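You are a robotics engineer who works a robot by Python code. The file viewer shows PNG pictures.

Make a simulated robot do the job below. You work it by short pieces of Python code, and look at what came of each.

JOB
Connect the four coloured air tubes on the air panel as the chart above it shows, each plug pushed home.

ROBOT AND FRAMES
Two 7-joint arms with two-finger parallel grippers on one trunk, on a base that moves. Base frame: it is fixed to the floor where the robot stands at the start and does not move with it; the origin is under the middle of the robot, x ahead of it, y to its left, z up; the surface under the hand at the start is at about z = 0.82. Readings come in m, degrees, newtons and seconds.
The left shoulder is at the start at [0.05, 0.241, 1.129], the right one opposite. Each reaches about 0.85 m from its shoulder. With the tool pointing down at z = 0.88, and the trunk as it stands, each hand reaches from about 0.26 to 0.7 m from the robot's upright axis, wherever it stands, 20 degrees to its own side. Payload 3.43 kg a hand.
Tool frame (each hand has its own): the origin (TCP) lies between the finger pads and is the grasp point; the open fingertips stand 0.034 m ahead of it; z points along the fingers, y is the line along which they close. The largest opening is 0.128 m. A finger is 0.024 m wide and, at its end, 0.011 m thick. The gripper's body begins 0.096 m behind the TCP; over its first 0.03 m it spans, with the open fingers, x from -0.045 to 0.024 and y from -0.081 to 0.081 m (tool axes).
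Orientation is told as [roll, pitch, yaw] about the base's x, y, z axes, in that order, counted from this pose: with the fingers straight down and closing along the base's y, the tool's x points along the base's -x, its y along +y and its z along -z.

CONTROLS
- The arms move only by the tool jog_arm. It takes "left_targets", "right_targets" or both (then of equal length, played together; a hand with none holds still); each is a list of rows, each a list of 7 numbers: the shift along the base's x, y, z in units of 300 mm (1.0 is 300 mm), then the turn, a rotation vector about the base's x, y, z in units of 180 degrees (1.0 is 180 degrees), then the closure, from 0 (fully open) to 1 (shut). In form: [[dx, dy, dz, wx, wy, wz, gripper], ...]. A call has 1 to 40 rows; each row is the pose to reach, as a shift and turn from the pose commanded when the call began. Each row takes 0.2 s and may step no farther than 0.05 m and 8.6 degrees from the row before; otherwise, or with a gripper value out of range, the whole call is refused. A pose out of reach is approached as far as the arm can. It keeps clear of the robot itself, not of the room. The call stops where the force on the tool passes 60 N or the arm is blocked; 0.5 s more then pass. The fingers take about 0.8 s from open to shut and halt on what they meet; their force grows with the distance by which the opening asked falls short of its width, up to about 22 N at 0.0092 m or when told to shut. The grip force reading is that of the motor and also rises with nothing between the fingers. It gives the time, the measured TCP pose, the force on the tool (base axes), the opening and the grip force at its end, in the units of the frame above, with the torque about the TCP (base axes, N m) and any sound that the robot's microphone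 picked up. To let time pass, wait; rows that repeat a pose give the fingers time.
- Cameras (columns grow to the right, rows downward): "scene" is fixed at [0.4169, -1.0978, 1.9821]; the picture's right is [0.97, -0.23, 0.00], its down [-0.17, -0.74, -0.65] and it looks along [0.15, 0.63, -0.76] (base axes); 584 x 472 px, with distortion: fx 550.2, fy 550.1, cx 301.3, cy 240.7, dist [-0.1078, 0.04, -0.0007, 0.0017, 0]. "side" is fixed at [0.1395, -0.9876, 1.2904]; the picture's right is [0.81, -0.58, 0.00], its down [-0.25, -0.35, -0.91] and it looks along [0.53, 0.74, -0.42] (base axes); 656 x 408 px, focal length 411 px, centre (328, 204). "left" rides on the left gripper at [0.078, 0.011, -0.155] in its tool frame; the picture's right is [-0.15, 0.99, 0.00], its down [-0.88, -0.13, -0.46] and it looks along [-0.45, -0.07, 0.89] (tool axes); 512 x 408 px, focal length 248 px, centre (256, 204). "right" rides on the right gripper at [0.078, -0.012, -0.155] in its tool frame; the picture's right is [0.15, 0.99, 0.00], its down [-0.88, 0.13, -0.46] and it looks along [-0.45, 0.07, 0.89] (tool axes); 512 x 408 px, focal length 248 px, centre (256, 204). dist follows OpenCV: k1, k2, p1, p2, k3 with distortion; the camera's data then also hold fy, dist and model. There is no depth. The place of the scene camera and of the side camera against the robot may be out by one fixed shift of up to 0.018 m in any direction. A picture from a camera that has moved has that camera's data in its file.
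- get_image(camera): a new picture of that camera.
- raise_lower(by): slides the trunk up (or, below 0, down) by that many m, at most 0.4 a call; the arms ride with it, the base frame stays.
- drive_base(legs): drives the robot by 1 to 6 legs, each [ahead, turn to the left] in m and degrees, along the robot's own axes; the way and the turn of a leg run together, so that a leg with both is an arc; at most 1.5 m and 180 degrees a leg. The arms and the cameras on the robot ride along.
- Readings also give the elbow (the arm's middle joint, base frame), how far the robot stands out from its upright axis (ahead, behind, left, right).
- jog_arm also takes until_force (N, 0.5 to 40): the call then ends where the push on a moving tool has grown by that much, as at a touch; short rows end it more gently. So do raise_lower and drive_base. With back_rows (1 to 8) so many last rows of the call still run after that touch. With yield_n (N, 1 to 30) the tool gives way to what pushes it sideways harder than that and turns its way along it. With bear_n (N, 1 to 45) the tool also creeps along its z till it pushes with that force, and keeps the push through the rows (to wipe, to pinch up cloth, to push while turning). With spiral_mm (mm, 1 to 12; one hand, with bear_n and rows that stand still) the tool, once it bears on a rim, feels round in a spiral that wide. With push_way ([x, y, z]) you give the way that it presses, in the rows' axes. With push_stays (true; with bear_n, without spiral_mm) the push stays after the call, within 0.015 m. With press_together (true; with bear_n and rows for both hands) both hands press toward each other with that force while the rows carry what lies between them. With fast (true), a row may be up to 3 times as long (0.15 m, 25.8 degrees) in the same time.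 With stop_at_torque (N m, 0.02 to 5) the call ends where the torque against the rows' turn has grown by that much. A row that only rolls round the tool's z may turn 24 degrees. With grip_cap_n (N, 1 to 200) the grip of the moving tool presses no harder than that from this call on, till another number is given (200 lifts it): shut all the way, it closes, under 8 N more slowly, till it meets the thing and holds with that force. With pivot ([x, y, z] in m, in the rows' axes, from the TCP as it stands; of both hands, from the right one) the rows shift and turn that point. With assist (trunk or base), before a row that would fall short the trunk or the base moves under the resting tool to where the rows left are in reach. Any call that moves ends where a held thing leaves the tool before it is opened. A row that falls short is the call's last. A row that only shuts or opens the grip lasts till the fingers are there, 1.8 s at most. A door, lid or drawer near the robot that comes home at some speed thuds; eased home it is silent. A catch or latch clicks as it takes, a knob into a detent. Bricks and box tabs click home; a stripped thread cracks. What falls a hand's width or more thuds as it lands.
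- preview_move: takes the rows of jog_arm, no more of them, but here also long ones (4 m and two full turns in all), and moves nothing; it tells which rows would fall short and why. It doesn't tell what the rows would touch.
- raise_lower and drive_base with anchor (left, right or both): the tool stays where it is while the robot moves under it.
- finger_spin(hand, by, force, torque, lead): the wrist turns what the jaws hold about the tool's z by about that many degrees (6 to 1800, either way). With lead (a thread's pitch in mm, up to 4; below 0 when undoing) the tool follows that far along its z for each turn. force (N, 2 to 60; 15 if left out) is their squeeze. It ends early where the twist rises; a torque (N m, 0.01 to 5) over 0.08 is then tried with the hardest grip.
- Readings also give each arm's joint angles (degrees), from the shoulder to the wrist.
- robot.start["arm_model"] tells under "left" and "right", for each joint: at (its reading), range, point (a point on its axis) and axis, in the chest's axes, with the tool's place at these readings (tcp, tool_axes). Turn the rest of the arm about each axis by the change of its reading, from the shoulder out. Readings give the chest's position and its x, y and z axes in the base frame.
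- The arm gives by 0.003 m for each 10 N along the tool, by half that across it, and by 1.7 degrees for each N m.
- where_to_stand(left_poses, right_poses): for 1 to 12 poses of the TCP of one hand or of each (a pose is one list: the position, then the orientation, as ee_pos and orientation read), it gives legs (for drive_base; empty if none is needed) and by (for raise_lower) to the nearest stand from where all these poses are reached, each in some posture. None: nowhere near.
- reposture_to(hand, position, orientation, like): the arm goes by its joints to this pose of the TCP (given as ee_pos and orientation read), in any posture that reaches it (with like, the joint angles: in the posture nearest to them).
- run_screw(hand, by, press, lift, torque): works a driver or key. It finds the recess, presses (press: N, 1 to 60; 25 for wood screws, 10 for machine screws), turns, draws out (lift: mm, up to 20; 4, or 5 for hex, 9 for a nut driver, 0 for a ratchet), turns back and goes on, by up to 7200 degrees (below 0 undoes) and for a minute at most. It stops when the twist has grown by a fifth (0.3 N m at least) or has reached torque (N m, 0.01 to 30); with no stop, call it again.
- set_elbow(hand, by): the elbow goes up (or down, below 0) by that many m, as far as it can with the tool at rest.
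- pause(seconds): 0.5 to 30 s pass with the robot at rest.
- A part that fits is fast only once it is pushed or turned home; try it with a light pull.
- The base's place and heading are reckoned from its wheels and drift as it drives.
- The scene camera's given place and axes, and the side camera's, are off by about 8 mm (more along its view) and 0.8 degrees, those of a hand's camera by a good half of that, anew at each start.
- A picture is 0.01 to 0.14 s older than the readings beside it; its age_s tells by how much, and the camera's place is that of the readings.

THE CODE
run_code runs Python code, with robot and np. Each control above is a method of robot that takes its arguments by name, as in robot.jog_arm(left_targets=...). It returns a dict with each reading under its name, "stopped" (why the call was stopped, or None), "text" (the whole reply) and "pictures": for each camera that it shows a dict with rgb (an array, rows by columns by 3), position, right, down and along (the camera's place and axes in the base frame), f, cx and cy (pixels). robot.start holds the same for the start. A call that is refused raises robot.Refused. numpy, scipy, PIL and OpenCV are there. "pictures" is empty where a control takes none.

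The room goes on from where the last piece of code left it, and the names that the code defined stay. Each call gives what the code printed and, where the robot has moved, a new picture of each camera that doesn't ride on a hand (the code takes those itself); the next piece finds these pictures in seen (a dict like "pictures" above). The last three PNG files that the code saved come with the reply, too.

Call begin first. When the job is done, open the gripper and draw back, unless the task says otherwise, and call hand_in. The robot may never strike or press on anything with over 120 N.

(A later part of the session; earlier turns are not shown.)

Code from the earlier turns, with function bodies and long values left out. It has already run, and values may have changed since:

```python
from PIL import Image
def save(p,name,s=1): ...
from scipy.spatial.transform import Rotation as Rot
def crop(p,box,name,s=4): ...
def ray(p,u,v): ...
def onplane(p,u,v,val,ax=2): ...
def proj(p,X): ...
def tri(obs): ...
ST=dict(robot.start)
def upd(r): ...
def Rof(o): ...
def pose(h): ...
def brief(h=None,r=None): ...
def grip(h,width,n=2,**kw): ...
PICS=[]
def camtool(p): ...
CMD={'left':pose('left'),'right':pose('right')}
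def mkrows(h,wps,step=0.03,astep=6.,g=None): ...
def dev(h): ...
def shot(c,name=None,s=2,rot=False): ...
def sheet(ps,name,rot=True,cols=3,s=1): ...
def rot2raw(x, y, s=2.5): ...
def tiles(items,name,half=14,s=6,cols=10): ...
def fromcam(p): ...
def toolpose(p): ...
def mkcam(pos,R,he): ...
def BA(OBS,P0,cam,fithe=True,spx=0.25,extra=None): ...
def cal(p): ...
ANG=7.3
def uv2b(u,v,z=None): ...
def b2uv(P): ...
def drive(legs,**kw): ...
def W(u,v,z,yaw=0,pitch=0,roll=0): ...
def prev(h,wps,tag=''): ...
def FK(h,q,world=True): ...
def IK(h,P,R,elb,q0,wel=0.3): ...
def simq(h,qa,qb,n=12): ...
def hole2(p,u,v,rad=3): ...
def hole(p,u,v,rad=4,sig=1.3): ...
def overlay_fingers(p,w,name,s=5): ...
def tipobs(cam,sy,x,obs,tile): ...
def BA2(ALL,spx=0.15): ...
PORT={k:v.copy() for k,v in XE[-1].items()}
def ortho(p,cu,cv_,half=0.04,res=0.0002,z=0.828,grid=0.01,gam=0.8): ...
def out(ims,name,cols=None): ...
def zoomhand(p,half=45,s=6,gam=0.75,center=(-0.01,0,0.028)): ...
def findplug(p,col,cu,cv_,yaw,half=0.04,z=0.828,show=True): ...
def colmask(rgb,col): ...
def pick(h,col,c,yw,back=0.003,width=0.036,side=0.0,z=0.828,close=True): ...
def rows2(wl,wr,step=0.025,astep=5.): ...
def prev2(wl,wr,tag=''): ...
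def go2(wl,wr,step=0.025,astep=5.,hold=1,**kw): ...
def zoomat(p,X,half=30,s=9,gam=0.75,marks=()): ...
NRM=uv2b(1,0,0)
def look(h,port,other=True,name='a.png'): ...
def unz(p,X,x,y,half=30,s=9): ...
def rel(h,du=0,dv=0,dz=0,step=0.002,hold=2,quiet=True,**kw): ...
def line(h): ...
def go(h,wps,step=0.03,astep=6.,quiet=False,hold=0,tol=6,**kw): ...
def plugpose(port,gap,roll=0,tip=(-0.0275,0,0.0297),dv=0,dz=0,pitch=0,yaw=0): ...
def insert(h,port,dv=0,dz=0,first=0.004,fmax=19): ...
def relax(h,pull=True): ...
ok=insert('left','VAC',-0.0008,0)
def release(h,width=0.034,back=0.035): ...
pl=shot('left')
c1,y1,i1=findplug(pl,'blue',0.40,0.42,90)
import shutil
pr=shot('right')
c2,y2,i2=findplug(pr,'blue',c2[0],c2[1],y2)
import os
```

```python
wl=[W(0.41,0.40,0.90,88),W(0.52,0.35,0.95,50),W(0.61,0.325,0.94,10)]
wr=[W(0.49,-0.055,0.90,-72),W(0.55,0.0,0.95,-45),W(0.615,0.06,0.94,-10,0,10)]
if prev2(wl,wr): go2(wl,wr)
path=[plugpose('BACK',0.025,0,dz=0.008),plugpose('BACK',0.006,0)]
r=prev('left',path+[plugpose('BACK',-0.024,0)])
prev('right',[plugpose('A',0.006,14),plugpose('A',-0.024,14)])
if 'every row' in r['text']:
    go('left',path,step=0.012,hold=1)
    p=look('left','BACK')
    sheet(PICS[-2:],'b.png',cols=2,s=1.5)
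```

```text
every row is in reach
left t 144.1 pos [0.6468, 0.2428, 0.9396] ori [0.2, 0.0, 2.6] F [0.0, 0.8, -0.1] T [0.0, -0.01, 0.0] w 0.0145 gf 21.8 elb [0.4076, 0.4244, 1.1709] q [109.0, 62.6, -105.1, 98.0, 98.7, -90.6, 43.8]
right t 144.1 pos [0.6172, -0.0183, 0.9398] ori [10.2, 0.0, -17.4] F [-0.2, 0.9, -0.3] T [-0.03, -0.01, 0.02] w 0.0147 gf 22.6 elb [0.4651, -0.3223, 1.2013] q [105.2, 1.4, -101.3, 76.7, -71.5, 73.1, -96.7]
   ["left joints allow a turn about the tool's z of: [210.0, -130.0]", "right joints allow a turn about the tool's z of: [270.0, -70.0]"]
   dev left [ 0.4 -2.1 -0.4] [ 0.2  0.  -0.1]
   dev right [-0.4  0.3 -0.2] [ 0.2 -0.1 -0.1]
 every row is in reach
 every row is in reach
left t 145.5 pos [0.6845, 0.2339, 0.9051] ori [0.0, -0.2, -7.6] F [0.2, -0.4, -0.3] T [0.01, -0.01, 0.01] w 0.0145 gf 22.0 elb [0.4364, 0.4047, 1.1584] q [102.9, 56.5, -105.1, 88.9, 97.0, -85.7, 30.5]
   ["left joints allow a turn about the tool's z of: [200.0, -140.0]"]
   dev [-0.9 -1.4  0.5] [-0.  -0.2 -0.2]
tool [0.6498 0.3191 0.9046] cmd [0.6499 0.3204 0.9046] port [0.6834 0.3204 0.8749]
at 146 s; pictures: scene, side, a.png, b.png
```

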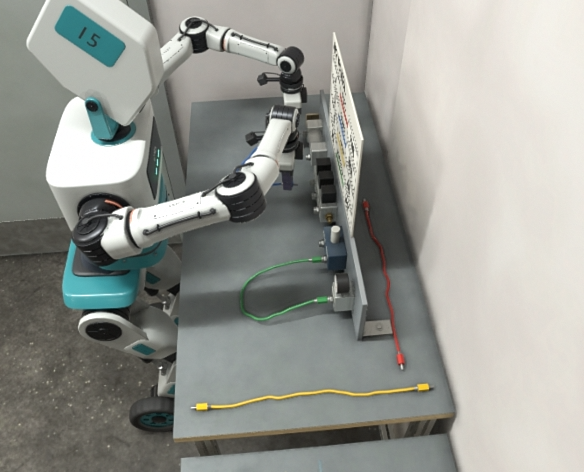

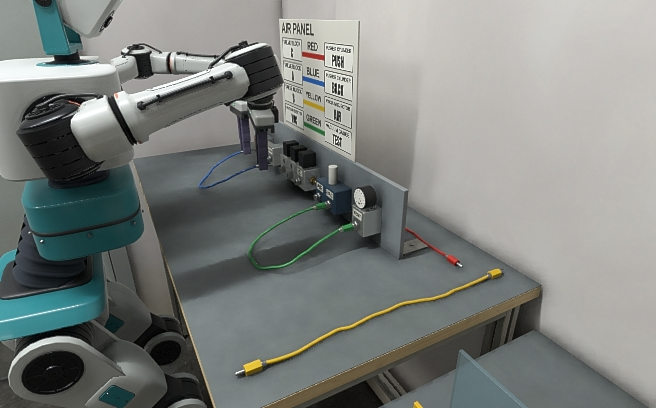

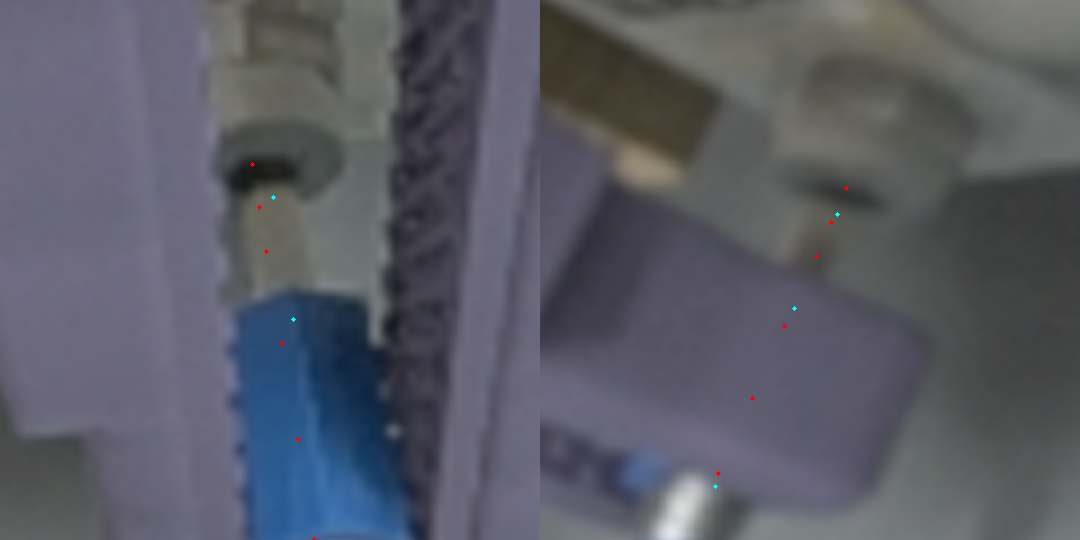

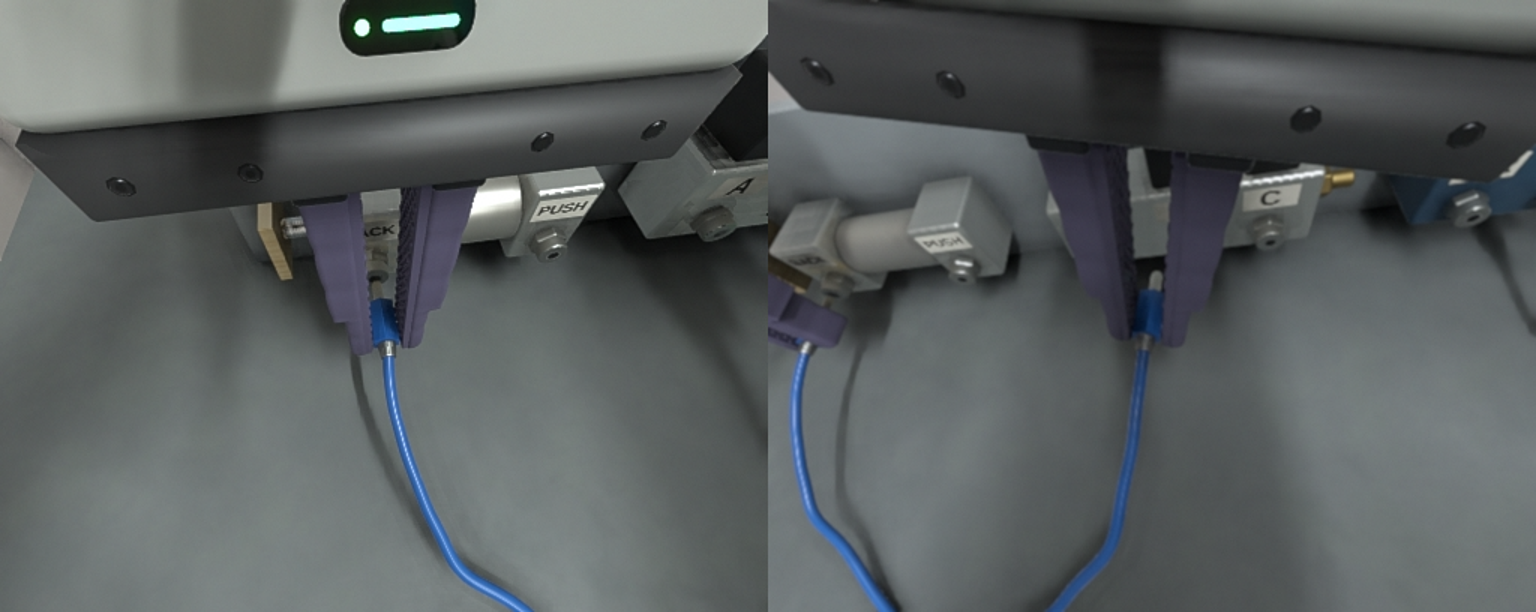

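```python
ok=insert('left','BACK',0,-0.0004,first=0.003)
p=look('left','BACK')
if ok: relax('left')
```

```text
cmd [652.9 320.4 904.2] pos [653.  320.8 905.1] F [ 0.4 -0.  -0.8] T [-0.02, 0.0, 0.02] w 0.0145 []
cmd [654.9 320.4 904.2] pos [654.9 320.2 903.4] F [-0.7 -0.1 -0.5] T [0.0, 0.01, -0.01] w 0.0145 []
cmd [656.9 320.4 904.2] pos [657.5 320.1 903.1] F [-2.   0.4 -2.5] T [0.01, 0.11, -0.01] w 0.0145 []
cmd [658.9 320.4 904.2] pos [657.  320.7 902.8] F [-3.3  0.2 -1.5] T [0.02, 0.1, -0.05] w 0.0145 []
cmd [660.9 320.4 904.2] pos [660.  320.5 903.5] F [-2.6  0.9 -2. ] T [-0.01, 0.16, -0.02] w 0.0145 []
cmd [662.9 320.4 904.2] pos [660.4 321.6 902.5] F [-3.7  1.5 -2.7] T [0.08, 0.14, 0.04] w 0.0145 []
cmd [664.9 320.4 904.2] pos [661.2 319.9 903.3] F [-7.1  0.6 -1. ] T [0.05, 0.21, 0.04] w 0.0145 []
cmd [666.9 320.4 904.2] pos [662.8 320.3 903.1] F [-8.6  0.4 -0.2] T [0.08, 0.27, -0.01] w 0.0145 []
cmd [668.9 320.4 904.2] pos [664.3 320.4 903.4] F [-11.8   1.6  -0.8] T [0.05, 0.31, -0.02] w 0.0145 []
cmd [670.9 320.4 904.2] pos [666.6 320.1 902.3] F [-9.6  1.5 -1.1] T [0.06, 0.26, 0.05] w 0.0145 ['heard: snap']
cmd [672.9 320.4 904.2] pos [668.7 320.1 903.9] F [-11.3   0.7  -1.9] T [0.09, 0.3, 0.03] w 0.0145 []
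cmd [674.9 320.4 904.2] pos [668.8 320.  903.9] F [-15.2   0.4  -0.1] T [0.07, 0.35, 0.01] w 0.0145 []
snapped True depth 0.012821041137347722
tool [0.6688 0.32   0.903 ] cmd [0.6749 0.3204 0.9042] port [0.6834 0.3204 0.8749]
cmd [668.6 320.4 904.2] pos [668.5 319.9 903.7] F [-4.1  1.7 -2.1] T [0.11, 0.21, 0.06] w 0.0145 []
cmd [666.8 320.4 904.2] pos [668.4 319.9 903.6] F [-0.5  2.2 -2.5] T [0.08, 0.12, 0.07] w 0.0145 []
cmd [664.1 320.4 904.2] pos [666.5 320.3 903.5] F [ 7.1  3.8 -3.7] T [0.12, -0.1, 0.08] w 0.0145 []
pull 7.070720954481306 moved -1.8616487618229316
cmd [666.8 320.4 904.2] pos [666.6 320.3 903.6] F [ 1.   2.6 -2.5] T [0.11, -0.01, 0.04] w 0.0145 []
at 158 s; pictures: scene, side, a.png
```

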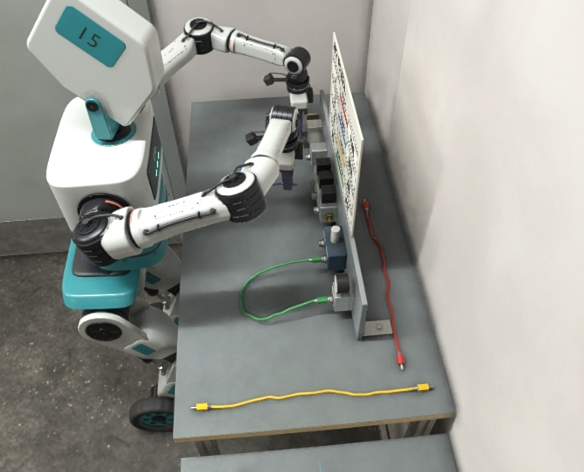

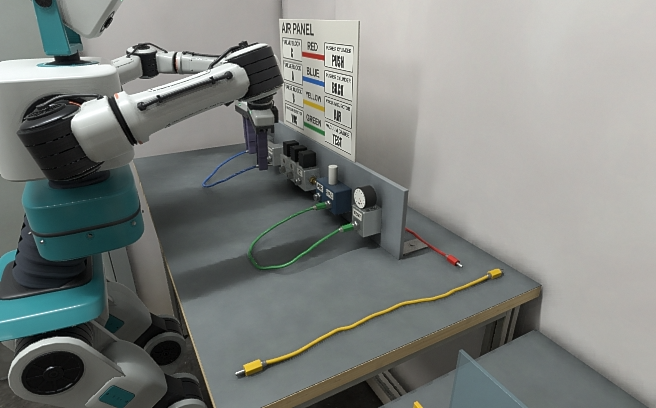

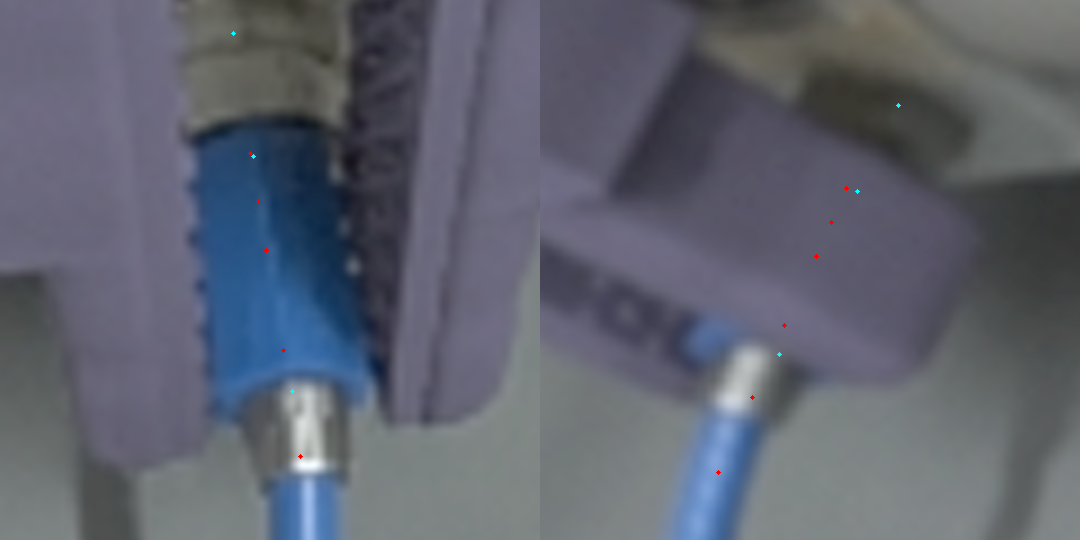

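```python
def repress(h):
    rel(h,0.005,tol=20); line(h)
    F=b2uv(ST[h+'_ft_force']); rel(h,F[0]*0.00038,tol=20); line(h)
repress('left')
release('left')
go('left',[W(0.60,0.33,0.95,-25)],hold=1,quiet=True)
path=[plugpose('A',0.025,14,dz=0.008),plugpose('A',0.006,14)]
go('right',path,step=0.012,hold=1)
p=look('right','A')
sheet(PICS[-2:],'b.png',cols=2,s=1.5)
```

```text
cmd [671.8 320.4 904.2] pos [668.3 321.4 902.3] F [-8.6  1.5 -0.3] T [0.04, 0.26, 0.01] w 0.0145 []
cmd [668.6 320.4 904.2] pos [668.  321.4 902.1] F [-2.1  2.4 -2.6] T [0.11, 0.1, 0.03] w 0.0145 []
left t 161.5 pos [0.7036, 0.2337, 0.9022] ori [0.2, 0.2, -7.4] F [-0.6, 0.4, 0.5] T [0.03, 0.04, 0.0] w 0.0337 gf 0.0 elb [0.4494, 0.3887, 1.1598] q [102.8, 52.9, -106.0, 83.0, 98.3, -85.6, 28.2]
   ["left joints allow a turn about the tool's z of: [200.0, -140.0]"]
right t 166.2 pos [0.6552, 0.0092, 0.9056] ori [13.9, 0.0, -7.5] F [-0.3, 0.5, -0.4] T [0.02, -0.01, -0.01] w 0.0147 gf 22.4 elb [0.477, -0.2887, 1.1605] q [97.4, -4.9, -100.0, 61.3, -72.2, 71.7, -115.7]
   ["right joints allow a turn about the tool's z of: [300.0, -50.0]"]
   dev [-0.6 -0.9  1.7] [-0.1  0.  -0.1]
tool [0.6486 0.0921 0.9054] cmd [0.6492 0.0933 0.9039] port [0.6827 0.1005 0.8751]
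at 166 s; pictures: scene, side, a.png, b.png
```

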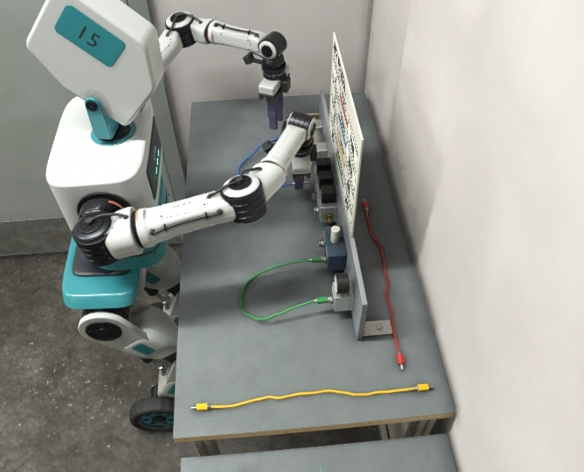

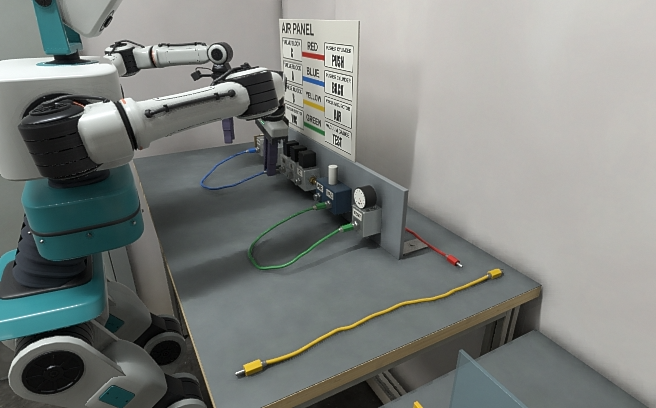

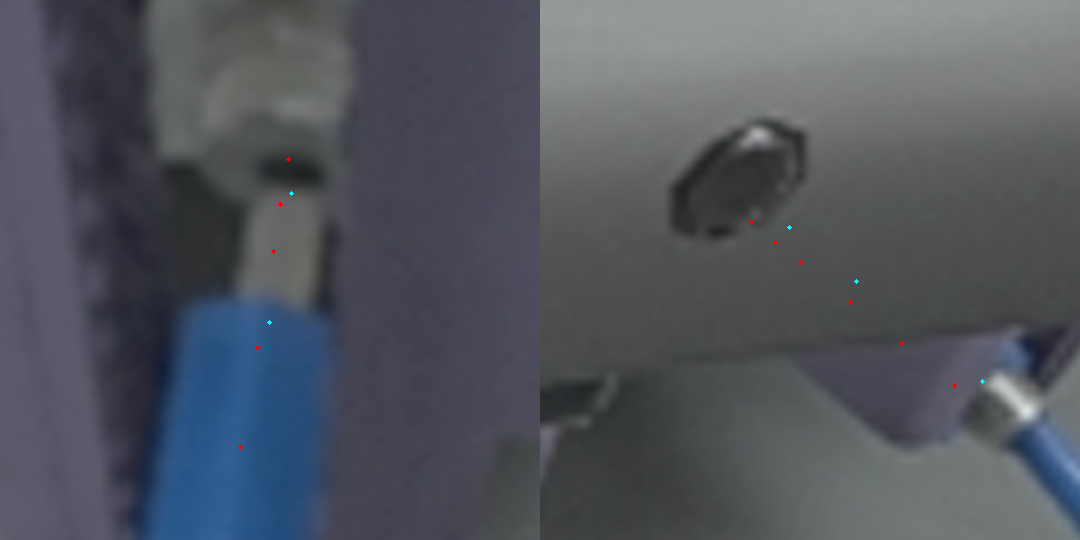

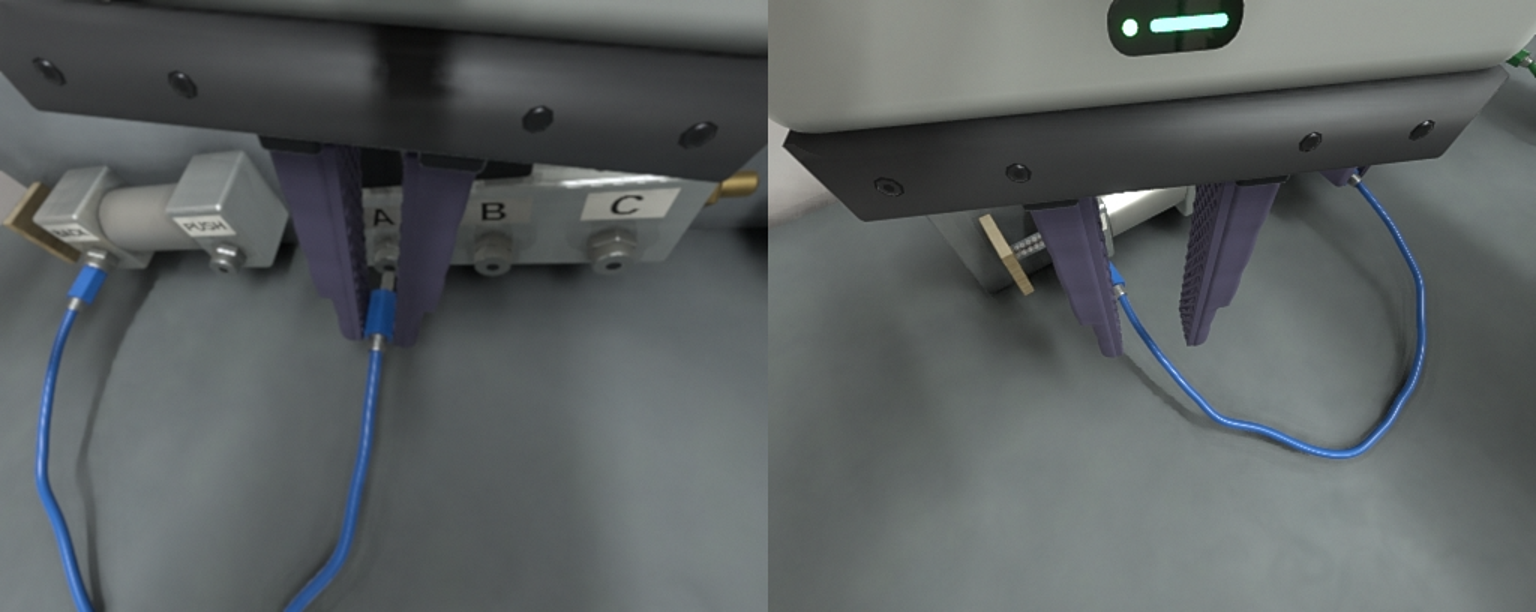

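```python
ok=insert('right','A',0,-0.0007,first=0.003)
p=look('right','A',other=False)
if ok: relax('right'); repress('right')
```

```text
cmd [652.2  93.3 903.2] pos [651.7  93.5 903.9] F [-0.4  0.3 -0.6] T [-0.01, -0.02, 0.04] w 0.0147 []
cmd [654.2  93.3 903.2] pos [654.6  92.8 902.7] F [0.1 0.  0.3] T [-0.01, -0.03, 0.0] w 0.0147 []
cmd [656.2  93.3 903.2] pos [656.   93.7 904. ] F [-0.8  1.9 -1.4] T [0.08, 0.09, 0.04] w 0.0147 []
cmd [658.2  93.3 903.2] pos [657.5  94.4 903.4] F [-2.4 -0.   3.5] T [0.02, -0.02, 0.03] w 0.0147 []
cmd [660.2  93.3 903.2] pos [658.1  93.  902.9] F [-3.6 -1.2  1.5] T [0.03, 0.08, 0.06] w 0.0147 []
cmd [662.2  93.3 903.2] pos [661.2  93.4 903.4] F [-4.3 -0.3  2.9] T [-0.02, 0.03, 0.04] w 0.0147 []
cmd [664.2  93.3 903.2] pos [661.   93.5 903.3] F [-4.5 -0.5  2.8] T [0.04, 0.07, 0.0] w 0.0147 []
cmd [666.2  93.3 903.2] pos [661.   93.4 904. ] F [-6.6 -0.4  0.8] T [0.02, 0.11, 0.02] w 0.0147 []
cmd [668.2  93.3 903.2] pos [663.7  92.9 904.6] F [-10.4  -1.9   3.4] T [0.01, 0.21, 0.02] w 0.0147 []
cmd [670.2  93.3 903.2] pos [663.8  92.6 903.6] F [-10.6  -1.3   1.2] T [-0.02, 0.28, 0.06] w 0.0147 []
cmd [672.2  93.3 903.2] pos [665.8  91.8 904.7] F [-12.6  -2.7   3.4] T [0.02, 0.26, 0.05] w 0.0147 []
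cmd [674.2  93.3 903.2] pos [668.   92.9 904.5] F [-11.7  -1.3   3.2] T [-0.01, 0.21, 0.03] w 0.0147 ['heard: snap']
cmd [676.2  93.3 903.2] pos [668.1  92.9 904.6] F [-15.2  -3.2   0.9] T [0.03, 0.28, 0.05] w 0.0147 []
snapped True depth 0.012887792835427736
tool [0.6682 0.0933 0.9043] cmd [0.6762 0.0933 0.9032] port [0.6827 0.1005 0.8751]
cmd [669.8  93.3 903.2] pos [667.7  92.8 904.3] F [-4.6  1.4  0.4] T [0.03, 0.12, 0.04] w 0.0147 []
cmd [667.9  93.3 903.2] pos [667.6  92.9 904.2] F [-2.   3.   0.6] T [0.06, 0.04, 0.07] w 0.0147 []
cmd [665.2  93.3 903.2] pos [666.8  93.7 902.7] F [3.  2.2 2.7] T [0.09, -0.15, 0.07] w 0.0147 []
pull 3.0445353650646667 moved -0.8086842575542041
cmd [667.9  93.3 903.2] pos [667.   93.6 902.9] F [-1.9  3.6  2.7] T [0.08, -0.03, 0.04] w 0.0147 []
cmd [672.9  93.3 903.2] pos [668.1  93.2 903.6] F [-10.   -0.8   4.1] T [0.02, 0.16, 0.04] w 0.0147 []
cmd [669.1  93.3 903.2] pos [667.9  93.2 903.4] F [-3.4  0.1  0.4] T [0.03, 0.12, 0.08] w 0.0147 []
at 182 s; pictures: scene, side, a.png
```

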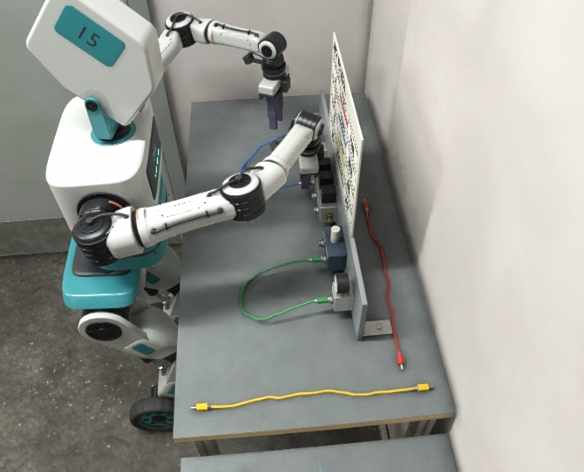

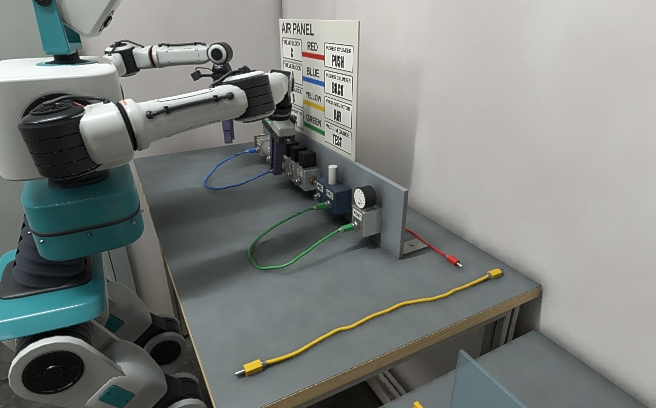

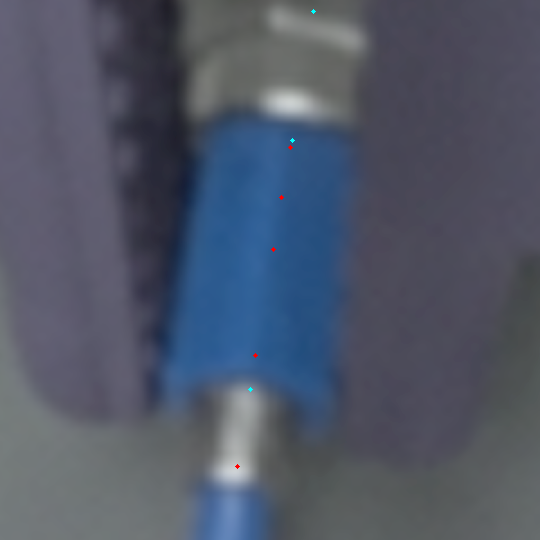

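```python
release('right')
go('right',[W(0.58,-0.05,1.02,0,-15)],hold=1,quiet=True)
p=shot('right','b.png',2,True)
go('right',[W(0.50,-0.38,1.02,-5)],hold=1)
go('left',[W(0.52,0.25,1.0,20)],hold=1)
for u,v,y in [(0.55,0.0,70),(0.50,0.0,80),(0.50,0.0,90),(0.45,0.0,70),(0.45,0.0,90),(0.42,0.05,90),(0.40,0.15,90),(0.40,0.22,90),(0.48,-0.08,80)]:
    prev('left',[W(u,v,0.856,y)],(u,v,y))
```

```text
right t 182.8 pos [0.6744, 0.0074, 0.9034] ori [13.9, 0.3, -7.4] F [0.3, 0.1, -0.6] T [-0.06, 0.01, 0.0] w 0.0338 gf 0.1 elb [0.4773, -0.2751, 1.1562] q [96.1, -7.2, -99.3, 54.1, -71.8, 73.6, -120.4]
   ["right joints allow a turn about the tool's z of: [300.0, -50.0]"]
right t 189.2 pos [0.4465, -0.4418, 1.0211] ori [0.1, 0.1, -12.3] F [-0.8, -0.1, 1.1] T [-0.02, -0.01, 0.01] w 0.0338 gf 0.0 elb [0.2077, -0.6064, 1.1776] q [124.3, 76.7, -101.5, 119.6, -72.1, 105.0, -130.1]
   ["right joints allow a turn about the tool's z of: [300.0, -40.0]"]
   dev [-1.2 -1.3  1.1] [ 0.1  0.1 -0. ]
left t 191.4 pos [0.5469, 0.1798, 0.9991] ori [0.2, -0.3, 12.7] F [-0.6, -0.2, -0.1] T [0.0, -0.04, 0.01] w 0.0337 gf 0.0 elb [0.3937, 0.4329, 1.1853] q [114.7, 64.7, -96.7, 119.9, 106.6, -98.4, 75.3]
   ["left joints allow a turn about the tool's z of: [250.0, -100.0]"]
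   dev [-0.7 -2.1 -0.9] [ 0.3 -0.2  0. ]
(0.55, 0.0, 70) every row is in reach
(0.5, 0.0, 80) every row is in reach
(0.5, 0.0, 90) every row is in reach
(0.45, 0.0, 70) every row is in reach
(0.45, 0.0, 90) every row is in reach
(0.42, 0.05, 90) every row is in reach
(0.4, 0.15, 90) left hand would fall short: row 4 (row 4: joint 4 at its end (1 is at the shoulder); short by 0.036 m and 12.0 degrees; the last pose is in reach with the trunk moved by 0.1 m; with assist the robot looks for a place from which the rows are in reach)
(0.4, 0.22, 90) left hand would fall short: row 4 (row 4: joint 4 at its end (1 is at the shoulder); short by 0.038 m and 14.0 degrees; the last pose is in reach with the trunk moved by 0.1 m; with assist the robot looks for a place from which the rows are in reach)
(0.48, -0.08, 80) every row is in reach
at 191 s; pictures: scene, side, b.png
```

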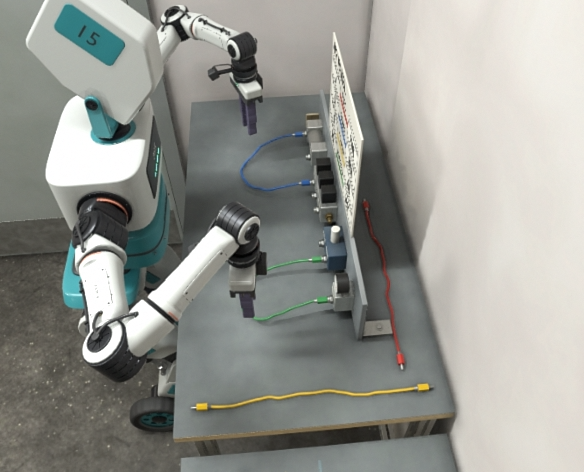

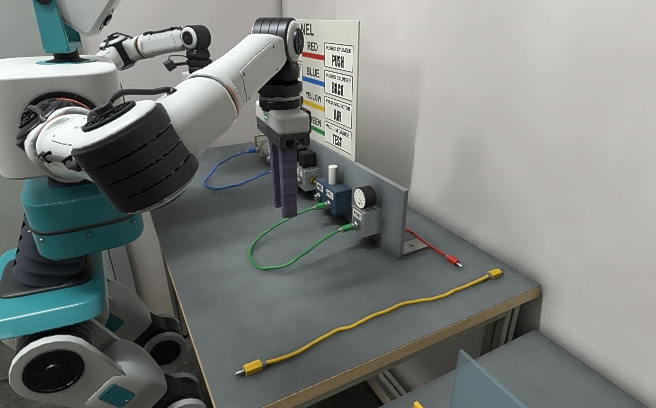

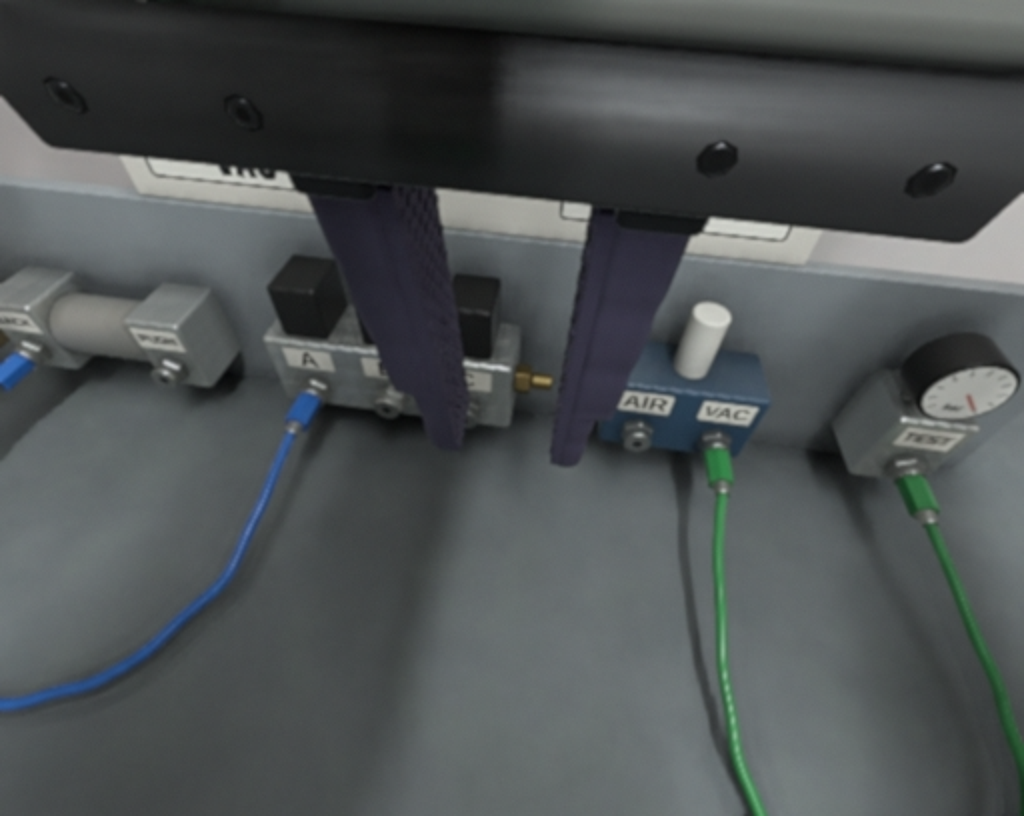

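```python
go('left',[W(0.54,0.08,1.05,0)],hold=1)
go('right',[W(0.46,-0.45,1.05,-40)],hold=1)
print(ST['stands out'])
drive([[0,27]])
```

```text
left t 193.3 pos [0.5458, 0.0096, 1.0501] ori [-0.1, -0.1, -7.2] F [-0.6, 0.6, 0.2] T [-0.01, -0.03, 0.01] w 0.0337 gf 0.1 elb [0.4809, 0.3024, 1.246] q [117.0, 32.9, -91.7, 106.5, 115.3, -95.9, 74.1]
   ["left joints allow a turn about the tool's z of: [250.0, -130.0]"]
   dev [ 0.  -1.1  0.1] [-0.1 -0.1  0.1]
right t 195.6 pos [0.3987, -0.5048, 1.0513] ori [0.2, 0.2, -47.1] F [0.0, 0.4, -1.0] T [-0.01, 0.0, 0.04] w 0.0338 gf 0.0 elb [0.1517, -0.6101, 1.1513] q [161.1, 86.6, -129.6, 117.2, -71.1, 115.8, -106.1]
   ["right joints allow a turn about the tool's z of: [270.0, -60.0]"]
   dev [-0.4  0.   1.3] [ 0.3 -0.   0.2]
[0.434, 0.28, 0.45, 0.612]
t: 201.4
left_ee_pos: [0.4906, 0.1564, 1.0487]
left_orientation: [0.1, -0.1, 15.1]
left_ft_force: [-0.4, -0.7, -0.2]
left_wrist_torque: [0.0, -0.01, 0.01]
left_gripper_width: 0.0337
left_grip_force: 0.1
left_joint angles: [117.8, 32.9, -92.8, 106.5, 115.9, -95.2, 73.8]
left_elbow: [0.3229, 0.401, 1.251]
right_ee_pos: [0.5513, -0.3744, 1.0519]
right_orientation: [0.2, 0.1, -24.9]
right_ft_force: [-0.3, 0.1, -0.2]
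right_wrist_torque: [-0.03, 0.04, 0.01]
right_gripper_width: 0.0338
right_grip_force: 0.1
right_joint angles: [161.0, 86.7, -129.6, 117.3, -71.2, 115.8, -106.1]
right_elbow: [0.3609, -0.5663, 1.1478]
trunk travel left (down, up): [-0.294, 0.107]
robot x, y, heading: [0.1447, -0.0531, 15.5]
stands out: [0.434, 0.28, 0.45, 0.612]
chest position: [0.1446, -0.0552, 1.1225]
chest axes: [[0.9642, 0.2653, 0.0], [-0.2653, 0.9642, 0.0], [0.0, 0.0, 1.0]]
stops so far: 1
stopped in leg 1: the robot was blocked (the scanner: something stands in the base's way); the commanded pose is now the measured one
at 201 s; pictures: scene, side
```

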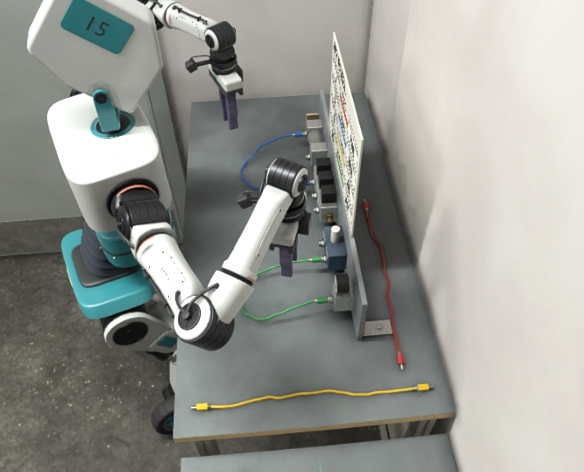

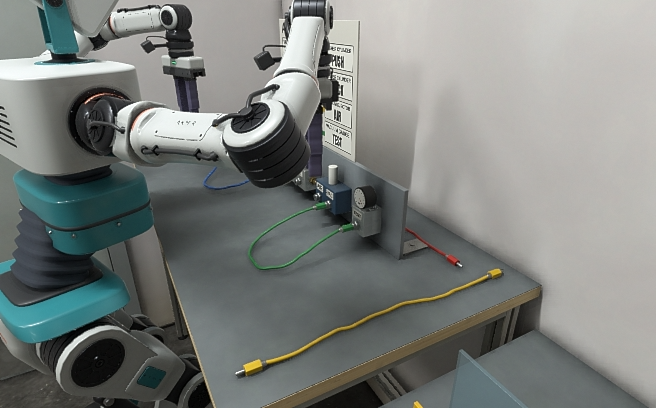

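```python
def WT(u,v,z,yaw,tilt=0):
    # tool yawed, then leaned forward (about the table's v axis) by tilt degrees
    ax=uv2b(0,1,0); R=Rot.from_rotvec(-ax*np.radians(tilt)).as_matrix()@Rof((0,0,yaw-ANG))
    return (uv2b(u,v,z),R)
for t in (0,5,10):
    prev('right',[WT(0.70,-0.46,1.08,-90,t),WT(0.843,-0.45,1.05,-90,t),WT(0.843,-0.45,0.856,-90,t)],t)
go('right',[WT(0.68,-0.46,1.08,-70,5),WT(0.78,-0.47,1.05,-90,10)],hold=1)
pr=shot('right','b.png',2,True)
out([ortho(pr,0.82,-0.40,half=0.16,res=0.0004,grid=0.04)],'a.png')
```

```text
0 right hand would fall short: row 1, 2, 3, 4, 6 (row 1: joint 1, 6 at its end (1 is at the shoulder); short by 0.044 m and 16.0 degrees; another posture of the arm reaches the last pose; with assist the robot looks for a place from which the rows are in reach)
5 right hand would fall short: row 1, 2, 3, 4 (row 1: joint 1, 6 at its end (1 is at the shoulder); short by 0.045 m and 17.0 degrees; another posture of the arm reaches the last pose; with assist the robot looks for a place from which the rows are in reach)
10 right hand would fall short: row 1, 2, 3, 4, 5 (row 1: joint 1, 6 at its end (1 is at the shoulder); short by 0.045 m and 17.0 degrees; another posture of the arm reaches the last pose; with assist the robot looks for a place from which the rows are in reach)
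right t 201.9 pos [0.5537, -0.3795, 1.0504] ori [0.3, 0.4, -25.8] F [0.0, 0.0, -0.3] T [0.01, 0.02, 0.02] w 0.0338 gf 0.1 elb [0.3609, -0.5663, 1.1478] q [160.8, 86.7, -129.5, 116.6, -71.6, 115.9, -105.9]
   ['right hand out of reach, approached as far as the arm can: row 1 (row 1: joint 1, 6 at its end (1 is at the shoulder); short by 0.018 m and 5.0 degrees)', "right joints allow a turn about the tool's z of: [270.0, -60.0]", 'stops so far: 1']
   dev [-160.3  185.8    0.4] [-4.6  9.3 71.4]
   CMD reset
at 202 s; pictures: scene, side, b.png, a.png
```

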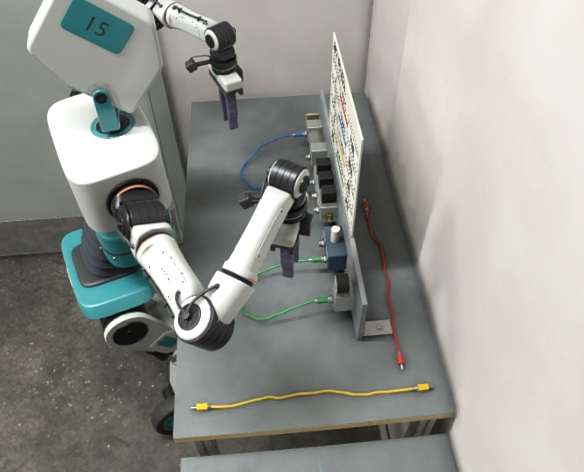

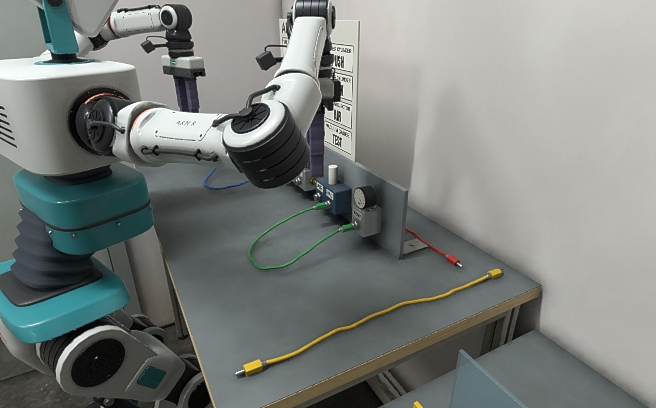

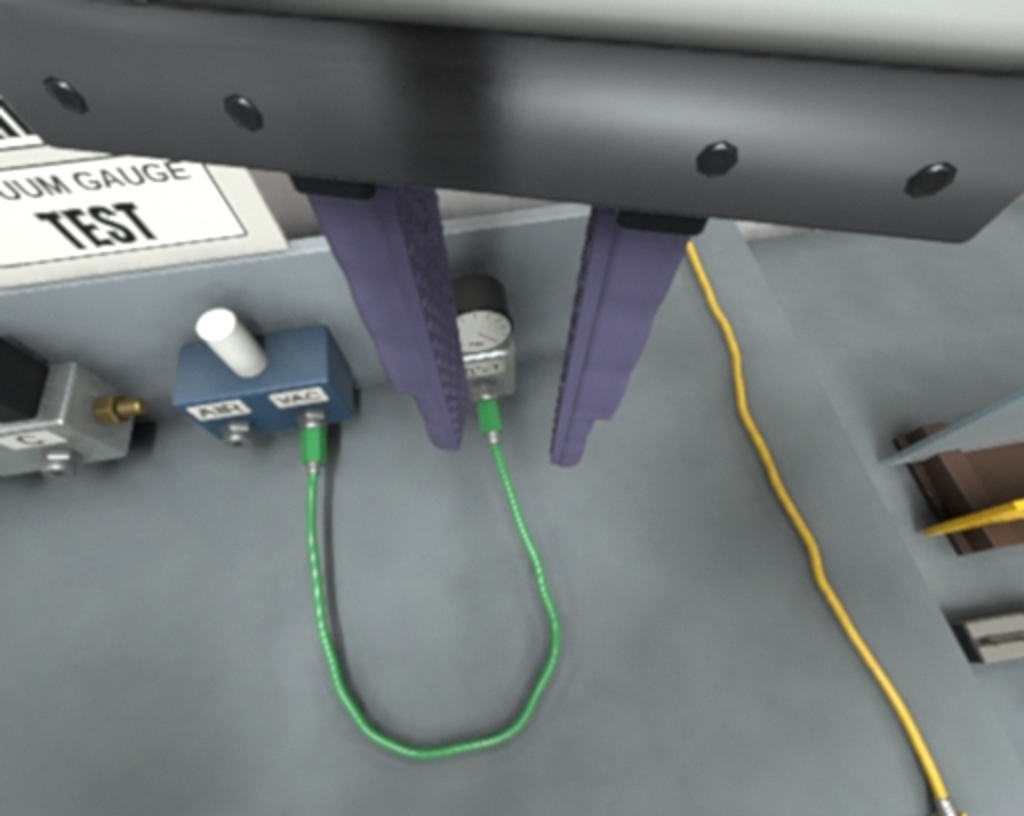

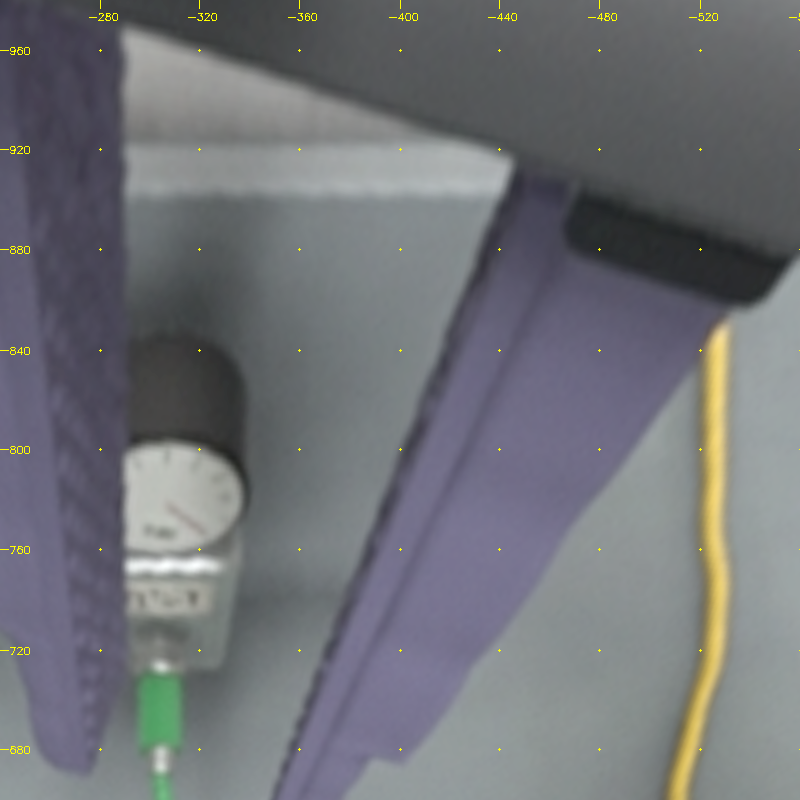

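```python
def ok_(r): return 'every row is in reach' in r['text'] and 'short' not in r['text']
def prevf(h,wps,tag='',step=0.03,astep=6):
    rows=mkrows(h,wps,step=step,astep=astep)
    if len(rows)>40: rows=mkrows(h,wps,step=0.06,astep=12)
    r=robot.preview_move(**{h+'_targets':rows}); print(tag,r['text']); return ok_(r)
path=[WT(0.63,-0.31,1.04,-25,15),WT(0.72,-0.36,1.05,-55,18),WT(0.79,-0.45,1.05,-85,15)]
if prevf('right',path):
    go('right',path,hold=1)
    pr=shot('right','b.png',2,True)
    out([ortho(pr,0.82,-0.40,half=0.16,res=0.0004,grid=0.04)],'a.png')
    for t in (0,4,8,12): prevf('right',[WT(0.843,-0.45,0.95,-90,t),WT(0.843,-0.45,0.856,-90,t)],t)
```

```text
every row is in reach
right t 205.4 pos [0.7259, -0.5454, 1.0508] ori [14.8, -1.5, -92.6] F [-1.0, 0.0, 0.4] T [-0.03, -0.01, -0.01] w 0.0338 gf 0.0 elb [0.3859, -0.5518, 1.1663] q [138.6, 80.6, -117.3, 74.0, -92.7, 97.6, -81.5]
   ["right joints allow a turn about the tool's z of: [250.0, -90.0]", 'stops so far: 1']
   dev [-0.5  1.3  0.8] [-0.2  0.2 -0.1]
0 every row is in reach
4 every row is in reach
8 every row is in reach
12 every row is in reach
at 205 s; pictures: scene, side, b.png, a.png
```

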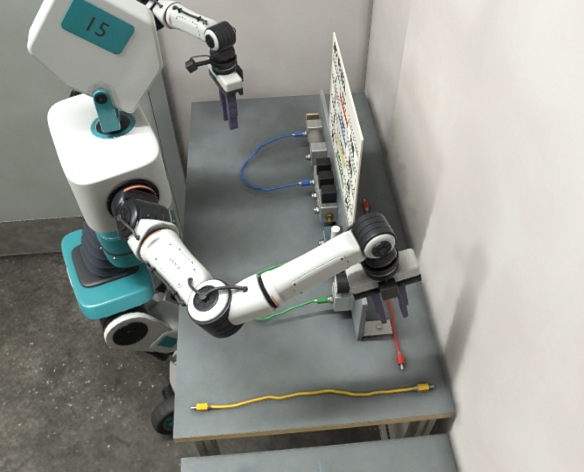

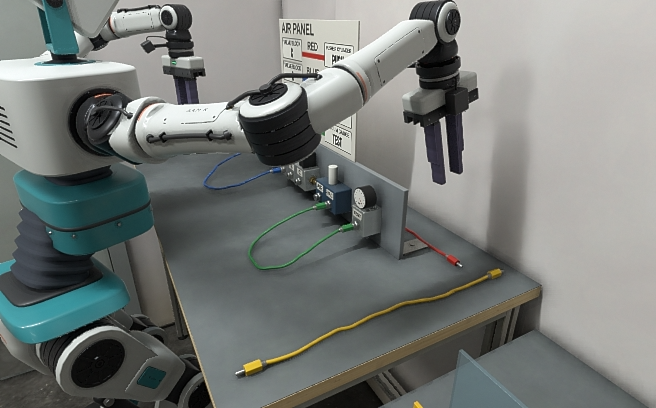

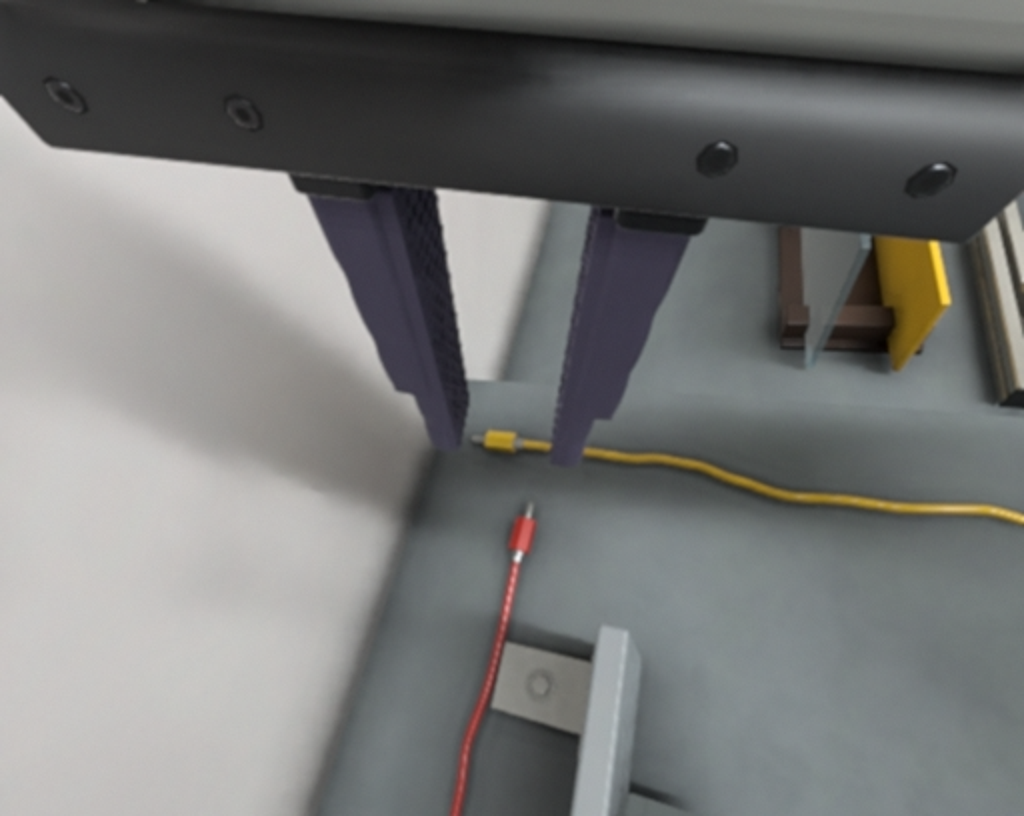

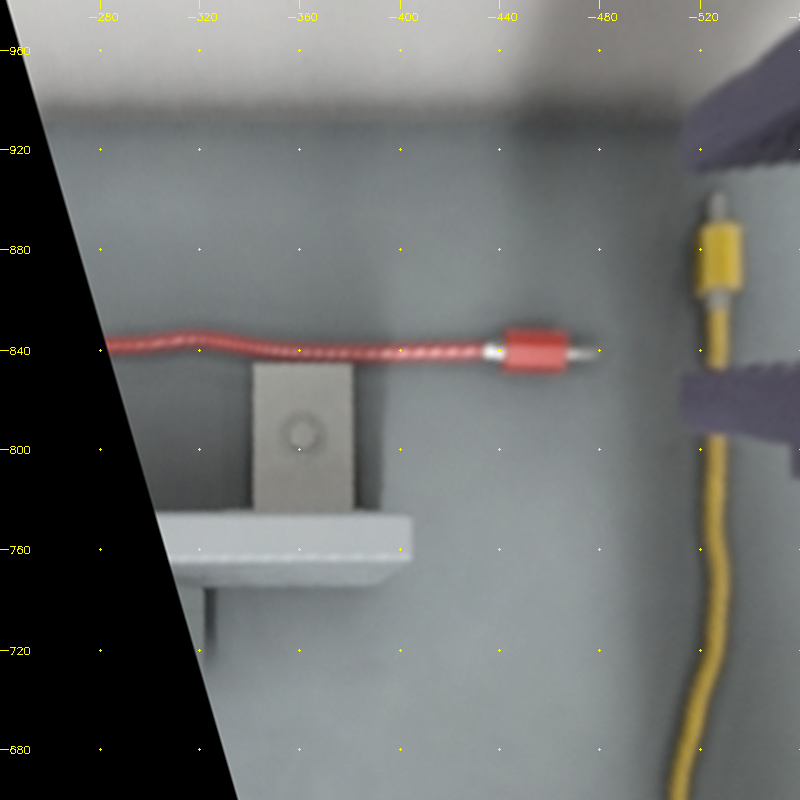

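```python
c2,y2,i2=findplug(pr,'red',0.839,-0.454,-90)
go('right',[WT(0.825,-0.452,1.0,-90,6),WT(0.838,-0.451,0.94,-90,1)],step=0.02,hold=1)
pr=shot('right'); c2,y2,i2=findplug(pr,'red',c2[0],c2[1],y2)
q=pick('right','red',c2,y2)
```

```text
red centre [ 0.8397 -0.4542] yaw -91.6 size [17.5316 24.892 ]
right t 207.4 pos [0.774, -0.5513, 0.9398] ori [1.0, 0.0, -97.3] F [0.1, 0.3, -0.2] T [-0.02, -0.02, -0.03] w 0.0338 gf 0.0 elb [0.4761, -0.4893, 1.1678] q [110.7, 62.2, -119.2, 41.1, -75.7, 89.2, -90.9]
   ["right joints allow a turn about the tool's z of: [260.0, -80.0]", 'stops so far: 1']
   dev [ 0.1  2.5 -0.2] [-0.  0.  0.]
red centre [ 0.8394 -0.4544] yaw -91.1 size [17.0529 26.0403]
red centre [ 0.8386 -0.4543] yaw -91.3 size [16.3353 26.5781]
off [-0.6071  2.4596 -0.5726]
right t 209.8 pos [0.7744, -0.5545, 0.8563] ori [-0.1, -0.5, -98.7] F [0.0, -0.3, -0.1] T [0.03, -0.02, -0.03] w 0.0338 gf 0.0 elb [0.4881, -0.4796, 1.1404] q [100.9, 60.7, -123.1, 39.1, -68.5, 79.8, -91.0]
   ["right joints allow a turn about the tool's z of: [260.0, -80.0]", 'stops so far: 1']
   dev [-0.5  0.7 -0.2] [-0.5  0.2 -0.1]
right t 210.8 pos [0.7743, -0.5546, 0.8564] ori [-0.2, -0.5, -98.7] F [-0.4, 0.5, 0.5] T [-0.01, 0.04, 0.02] w 0.0146 gf 22.1 elb [0.4881, -0.4796, 1.1404] q [100.9, 60.7, -123.2, 39.1, -68.6, 79.8, -90.9]
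   ["right joints allow a turn about the tool's z of: [260.0, -80.0]", 'stops so far: 1']
at 211 s; pictures: scene, side, a.png
```

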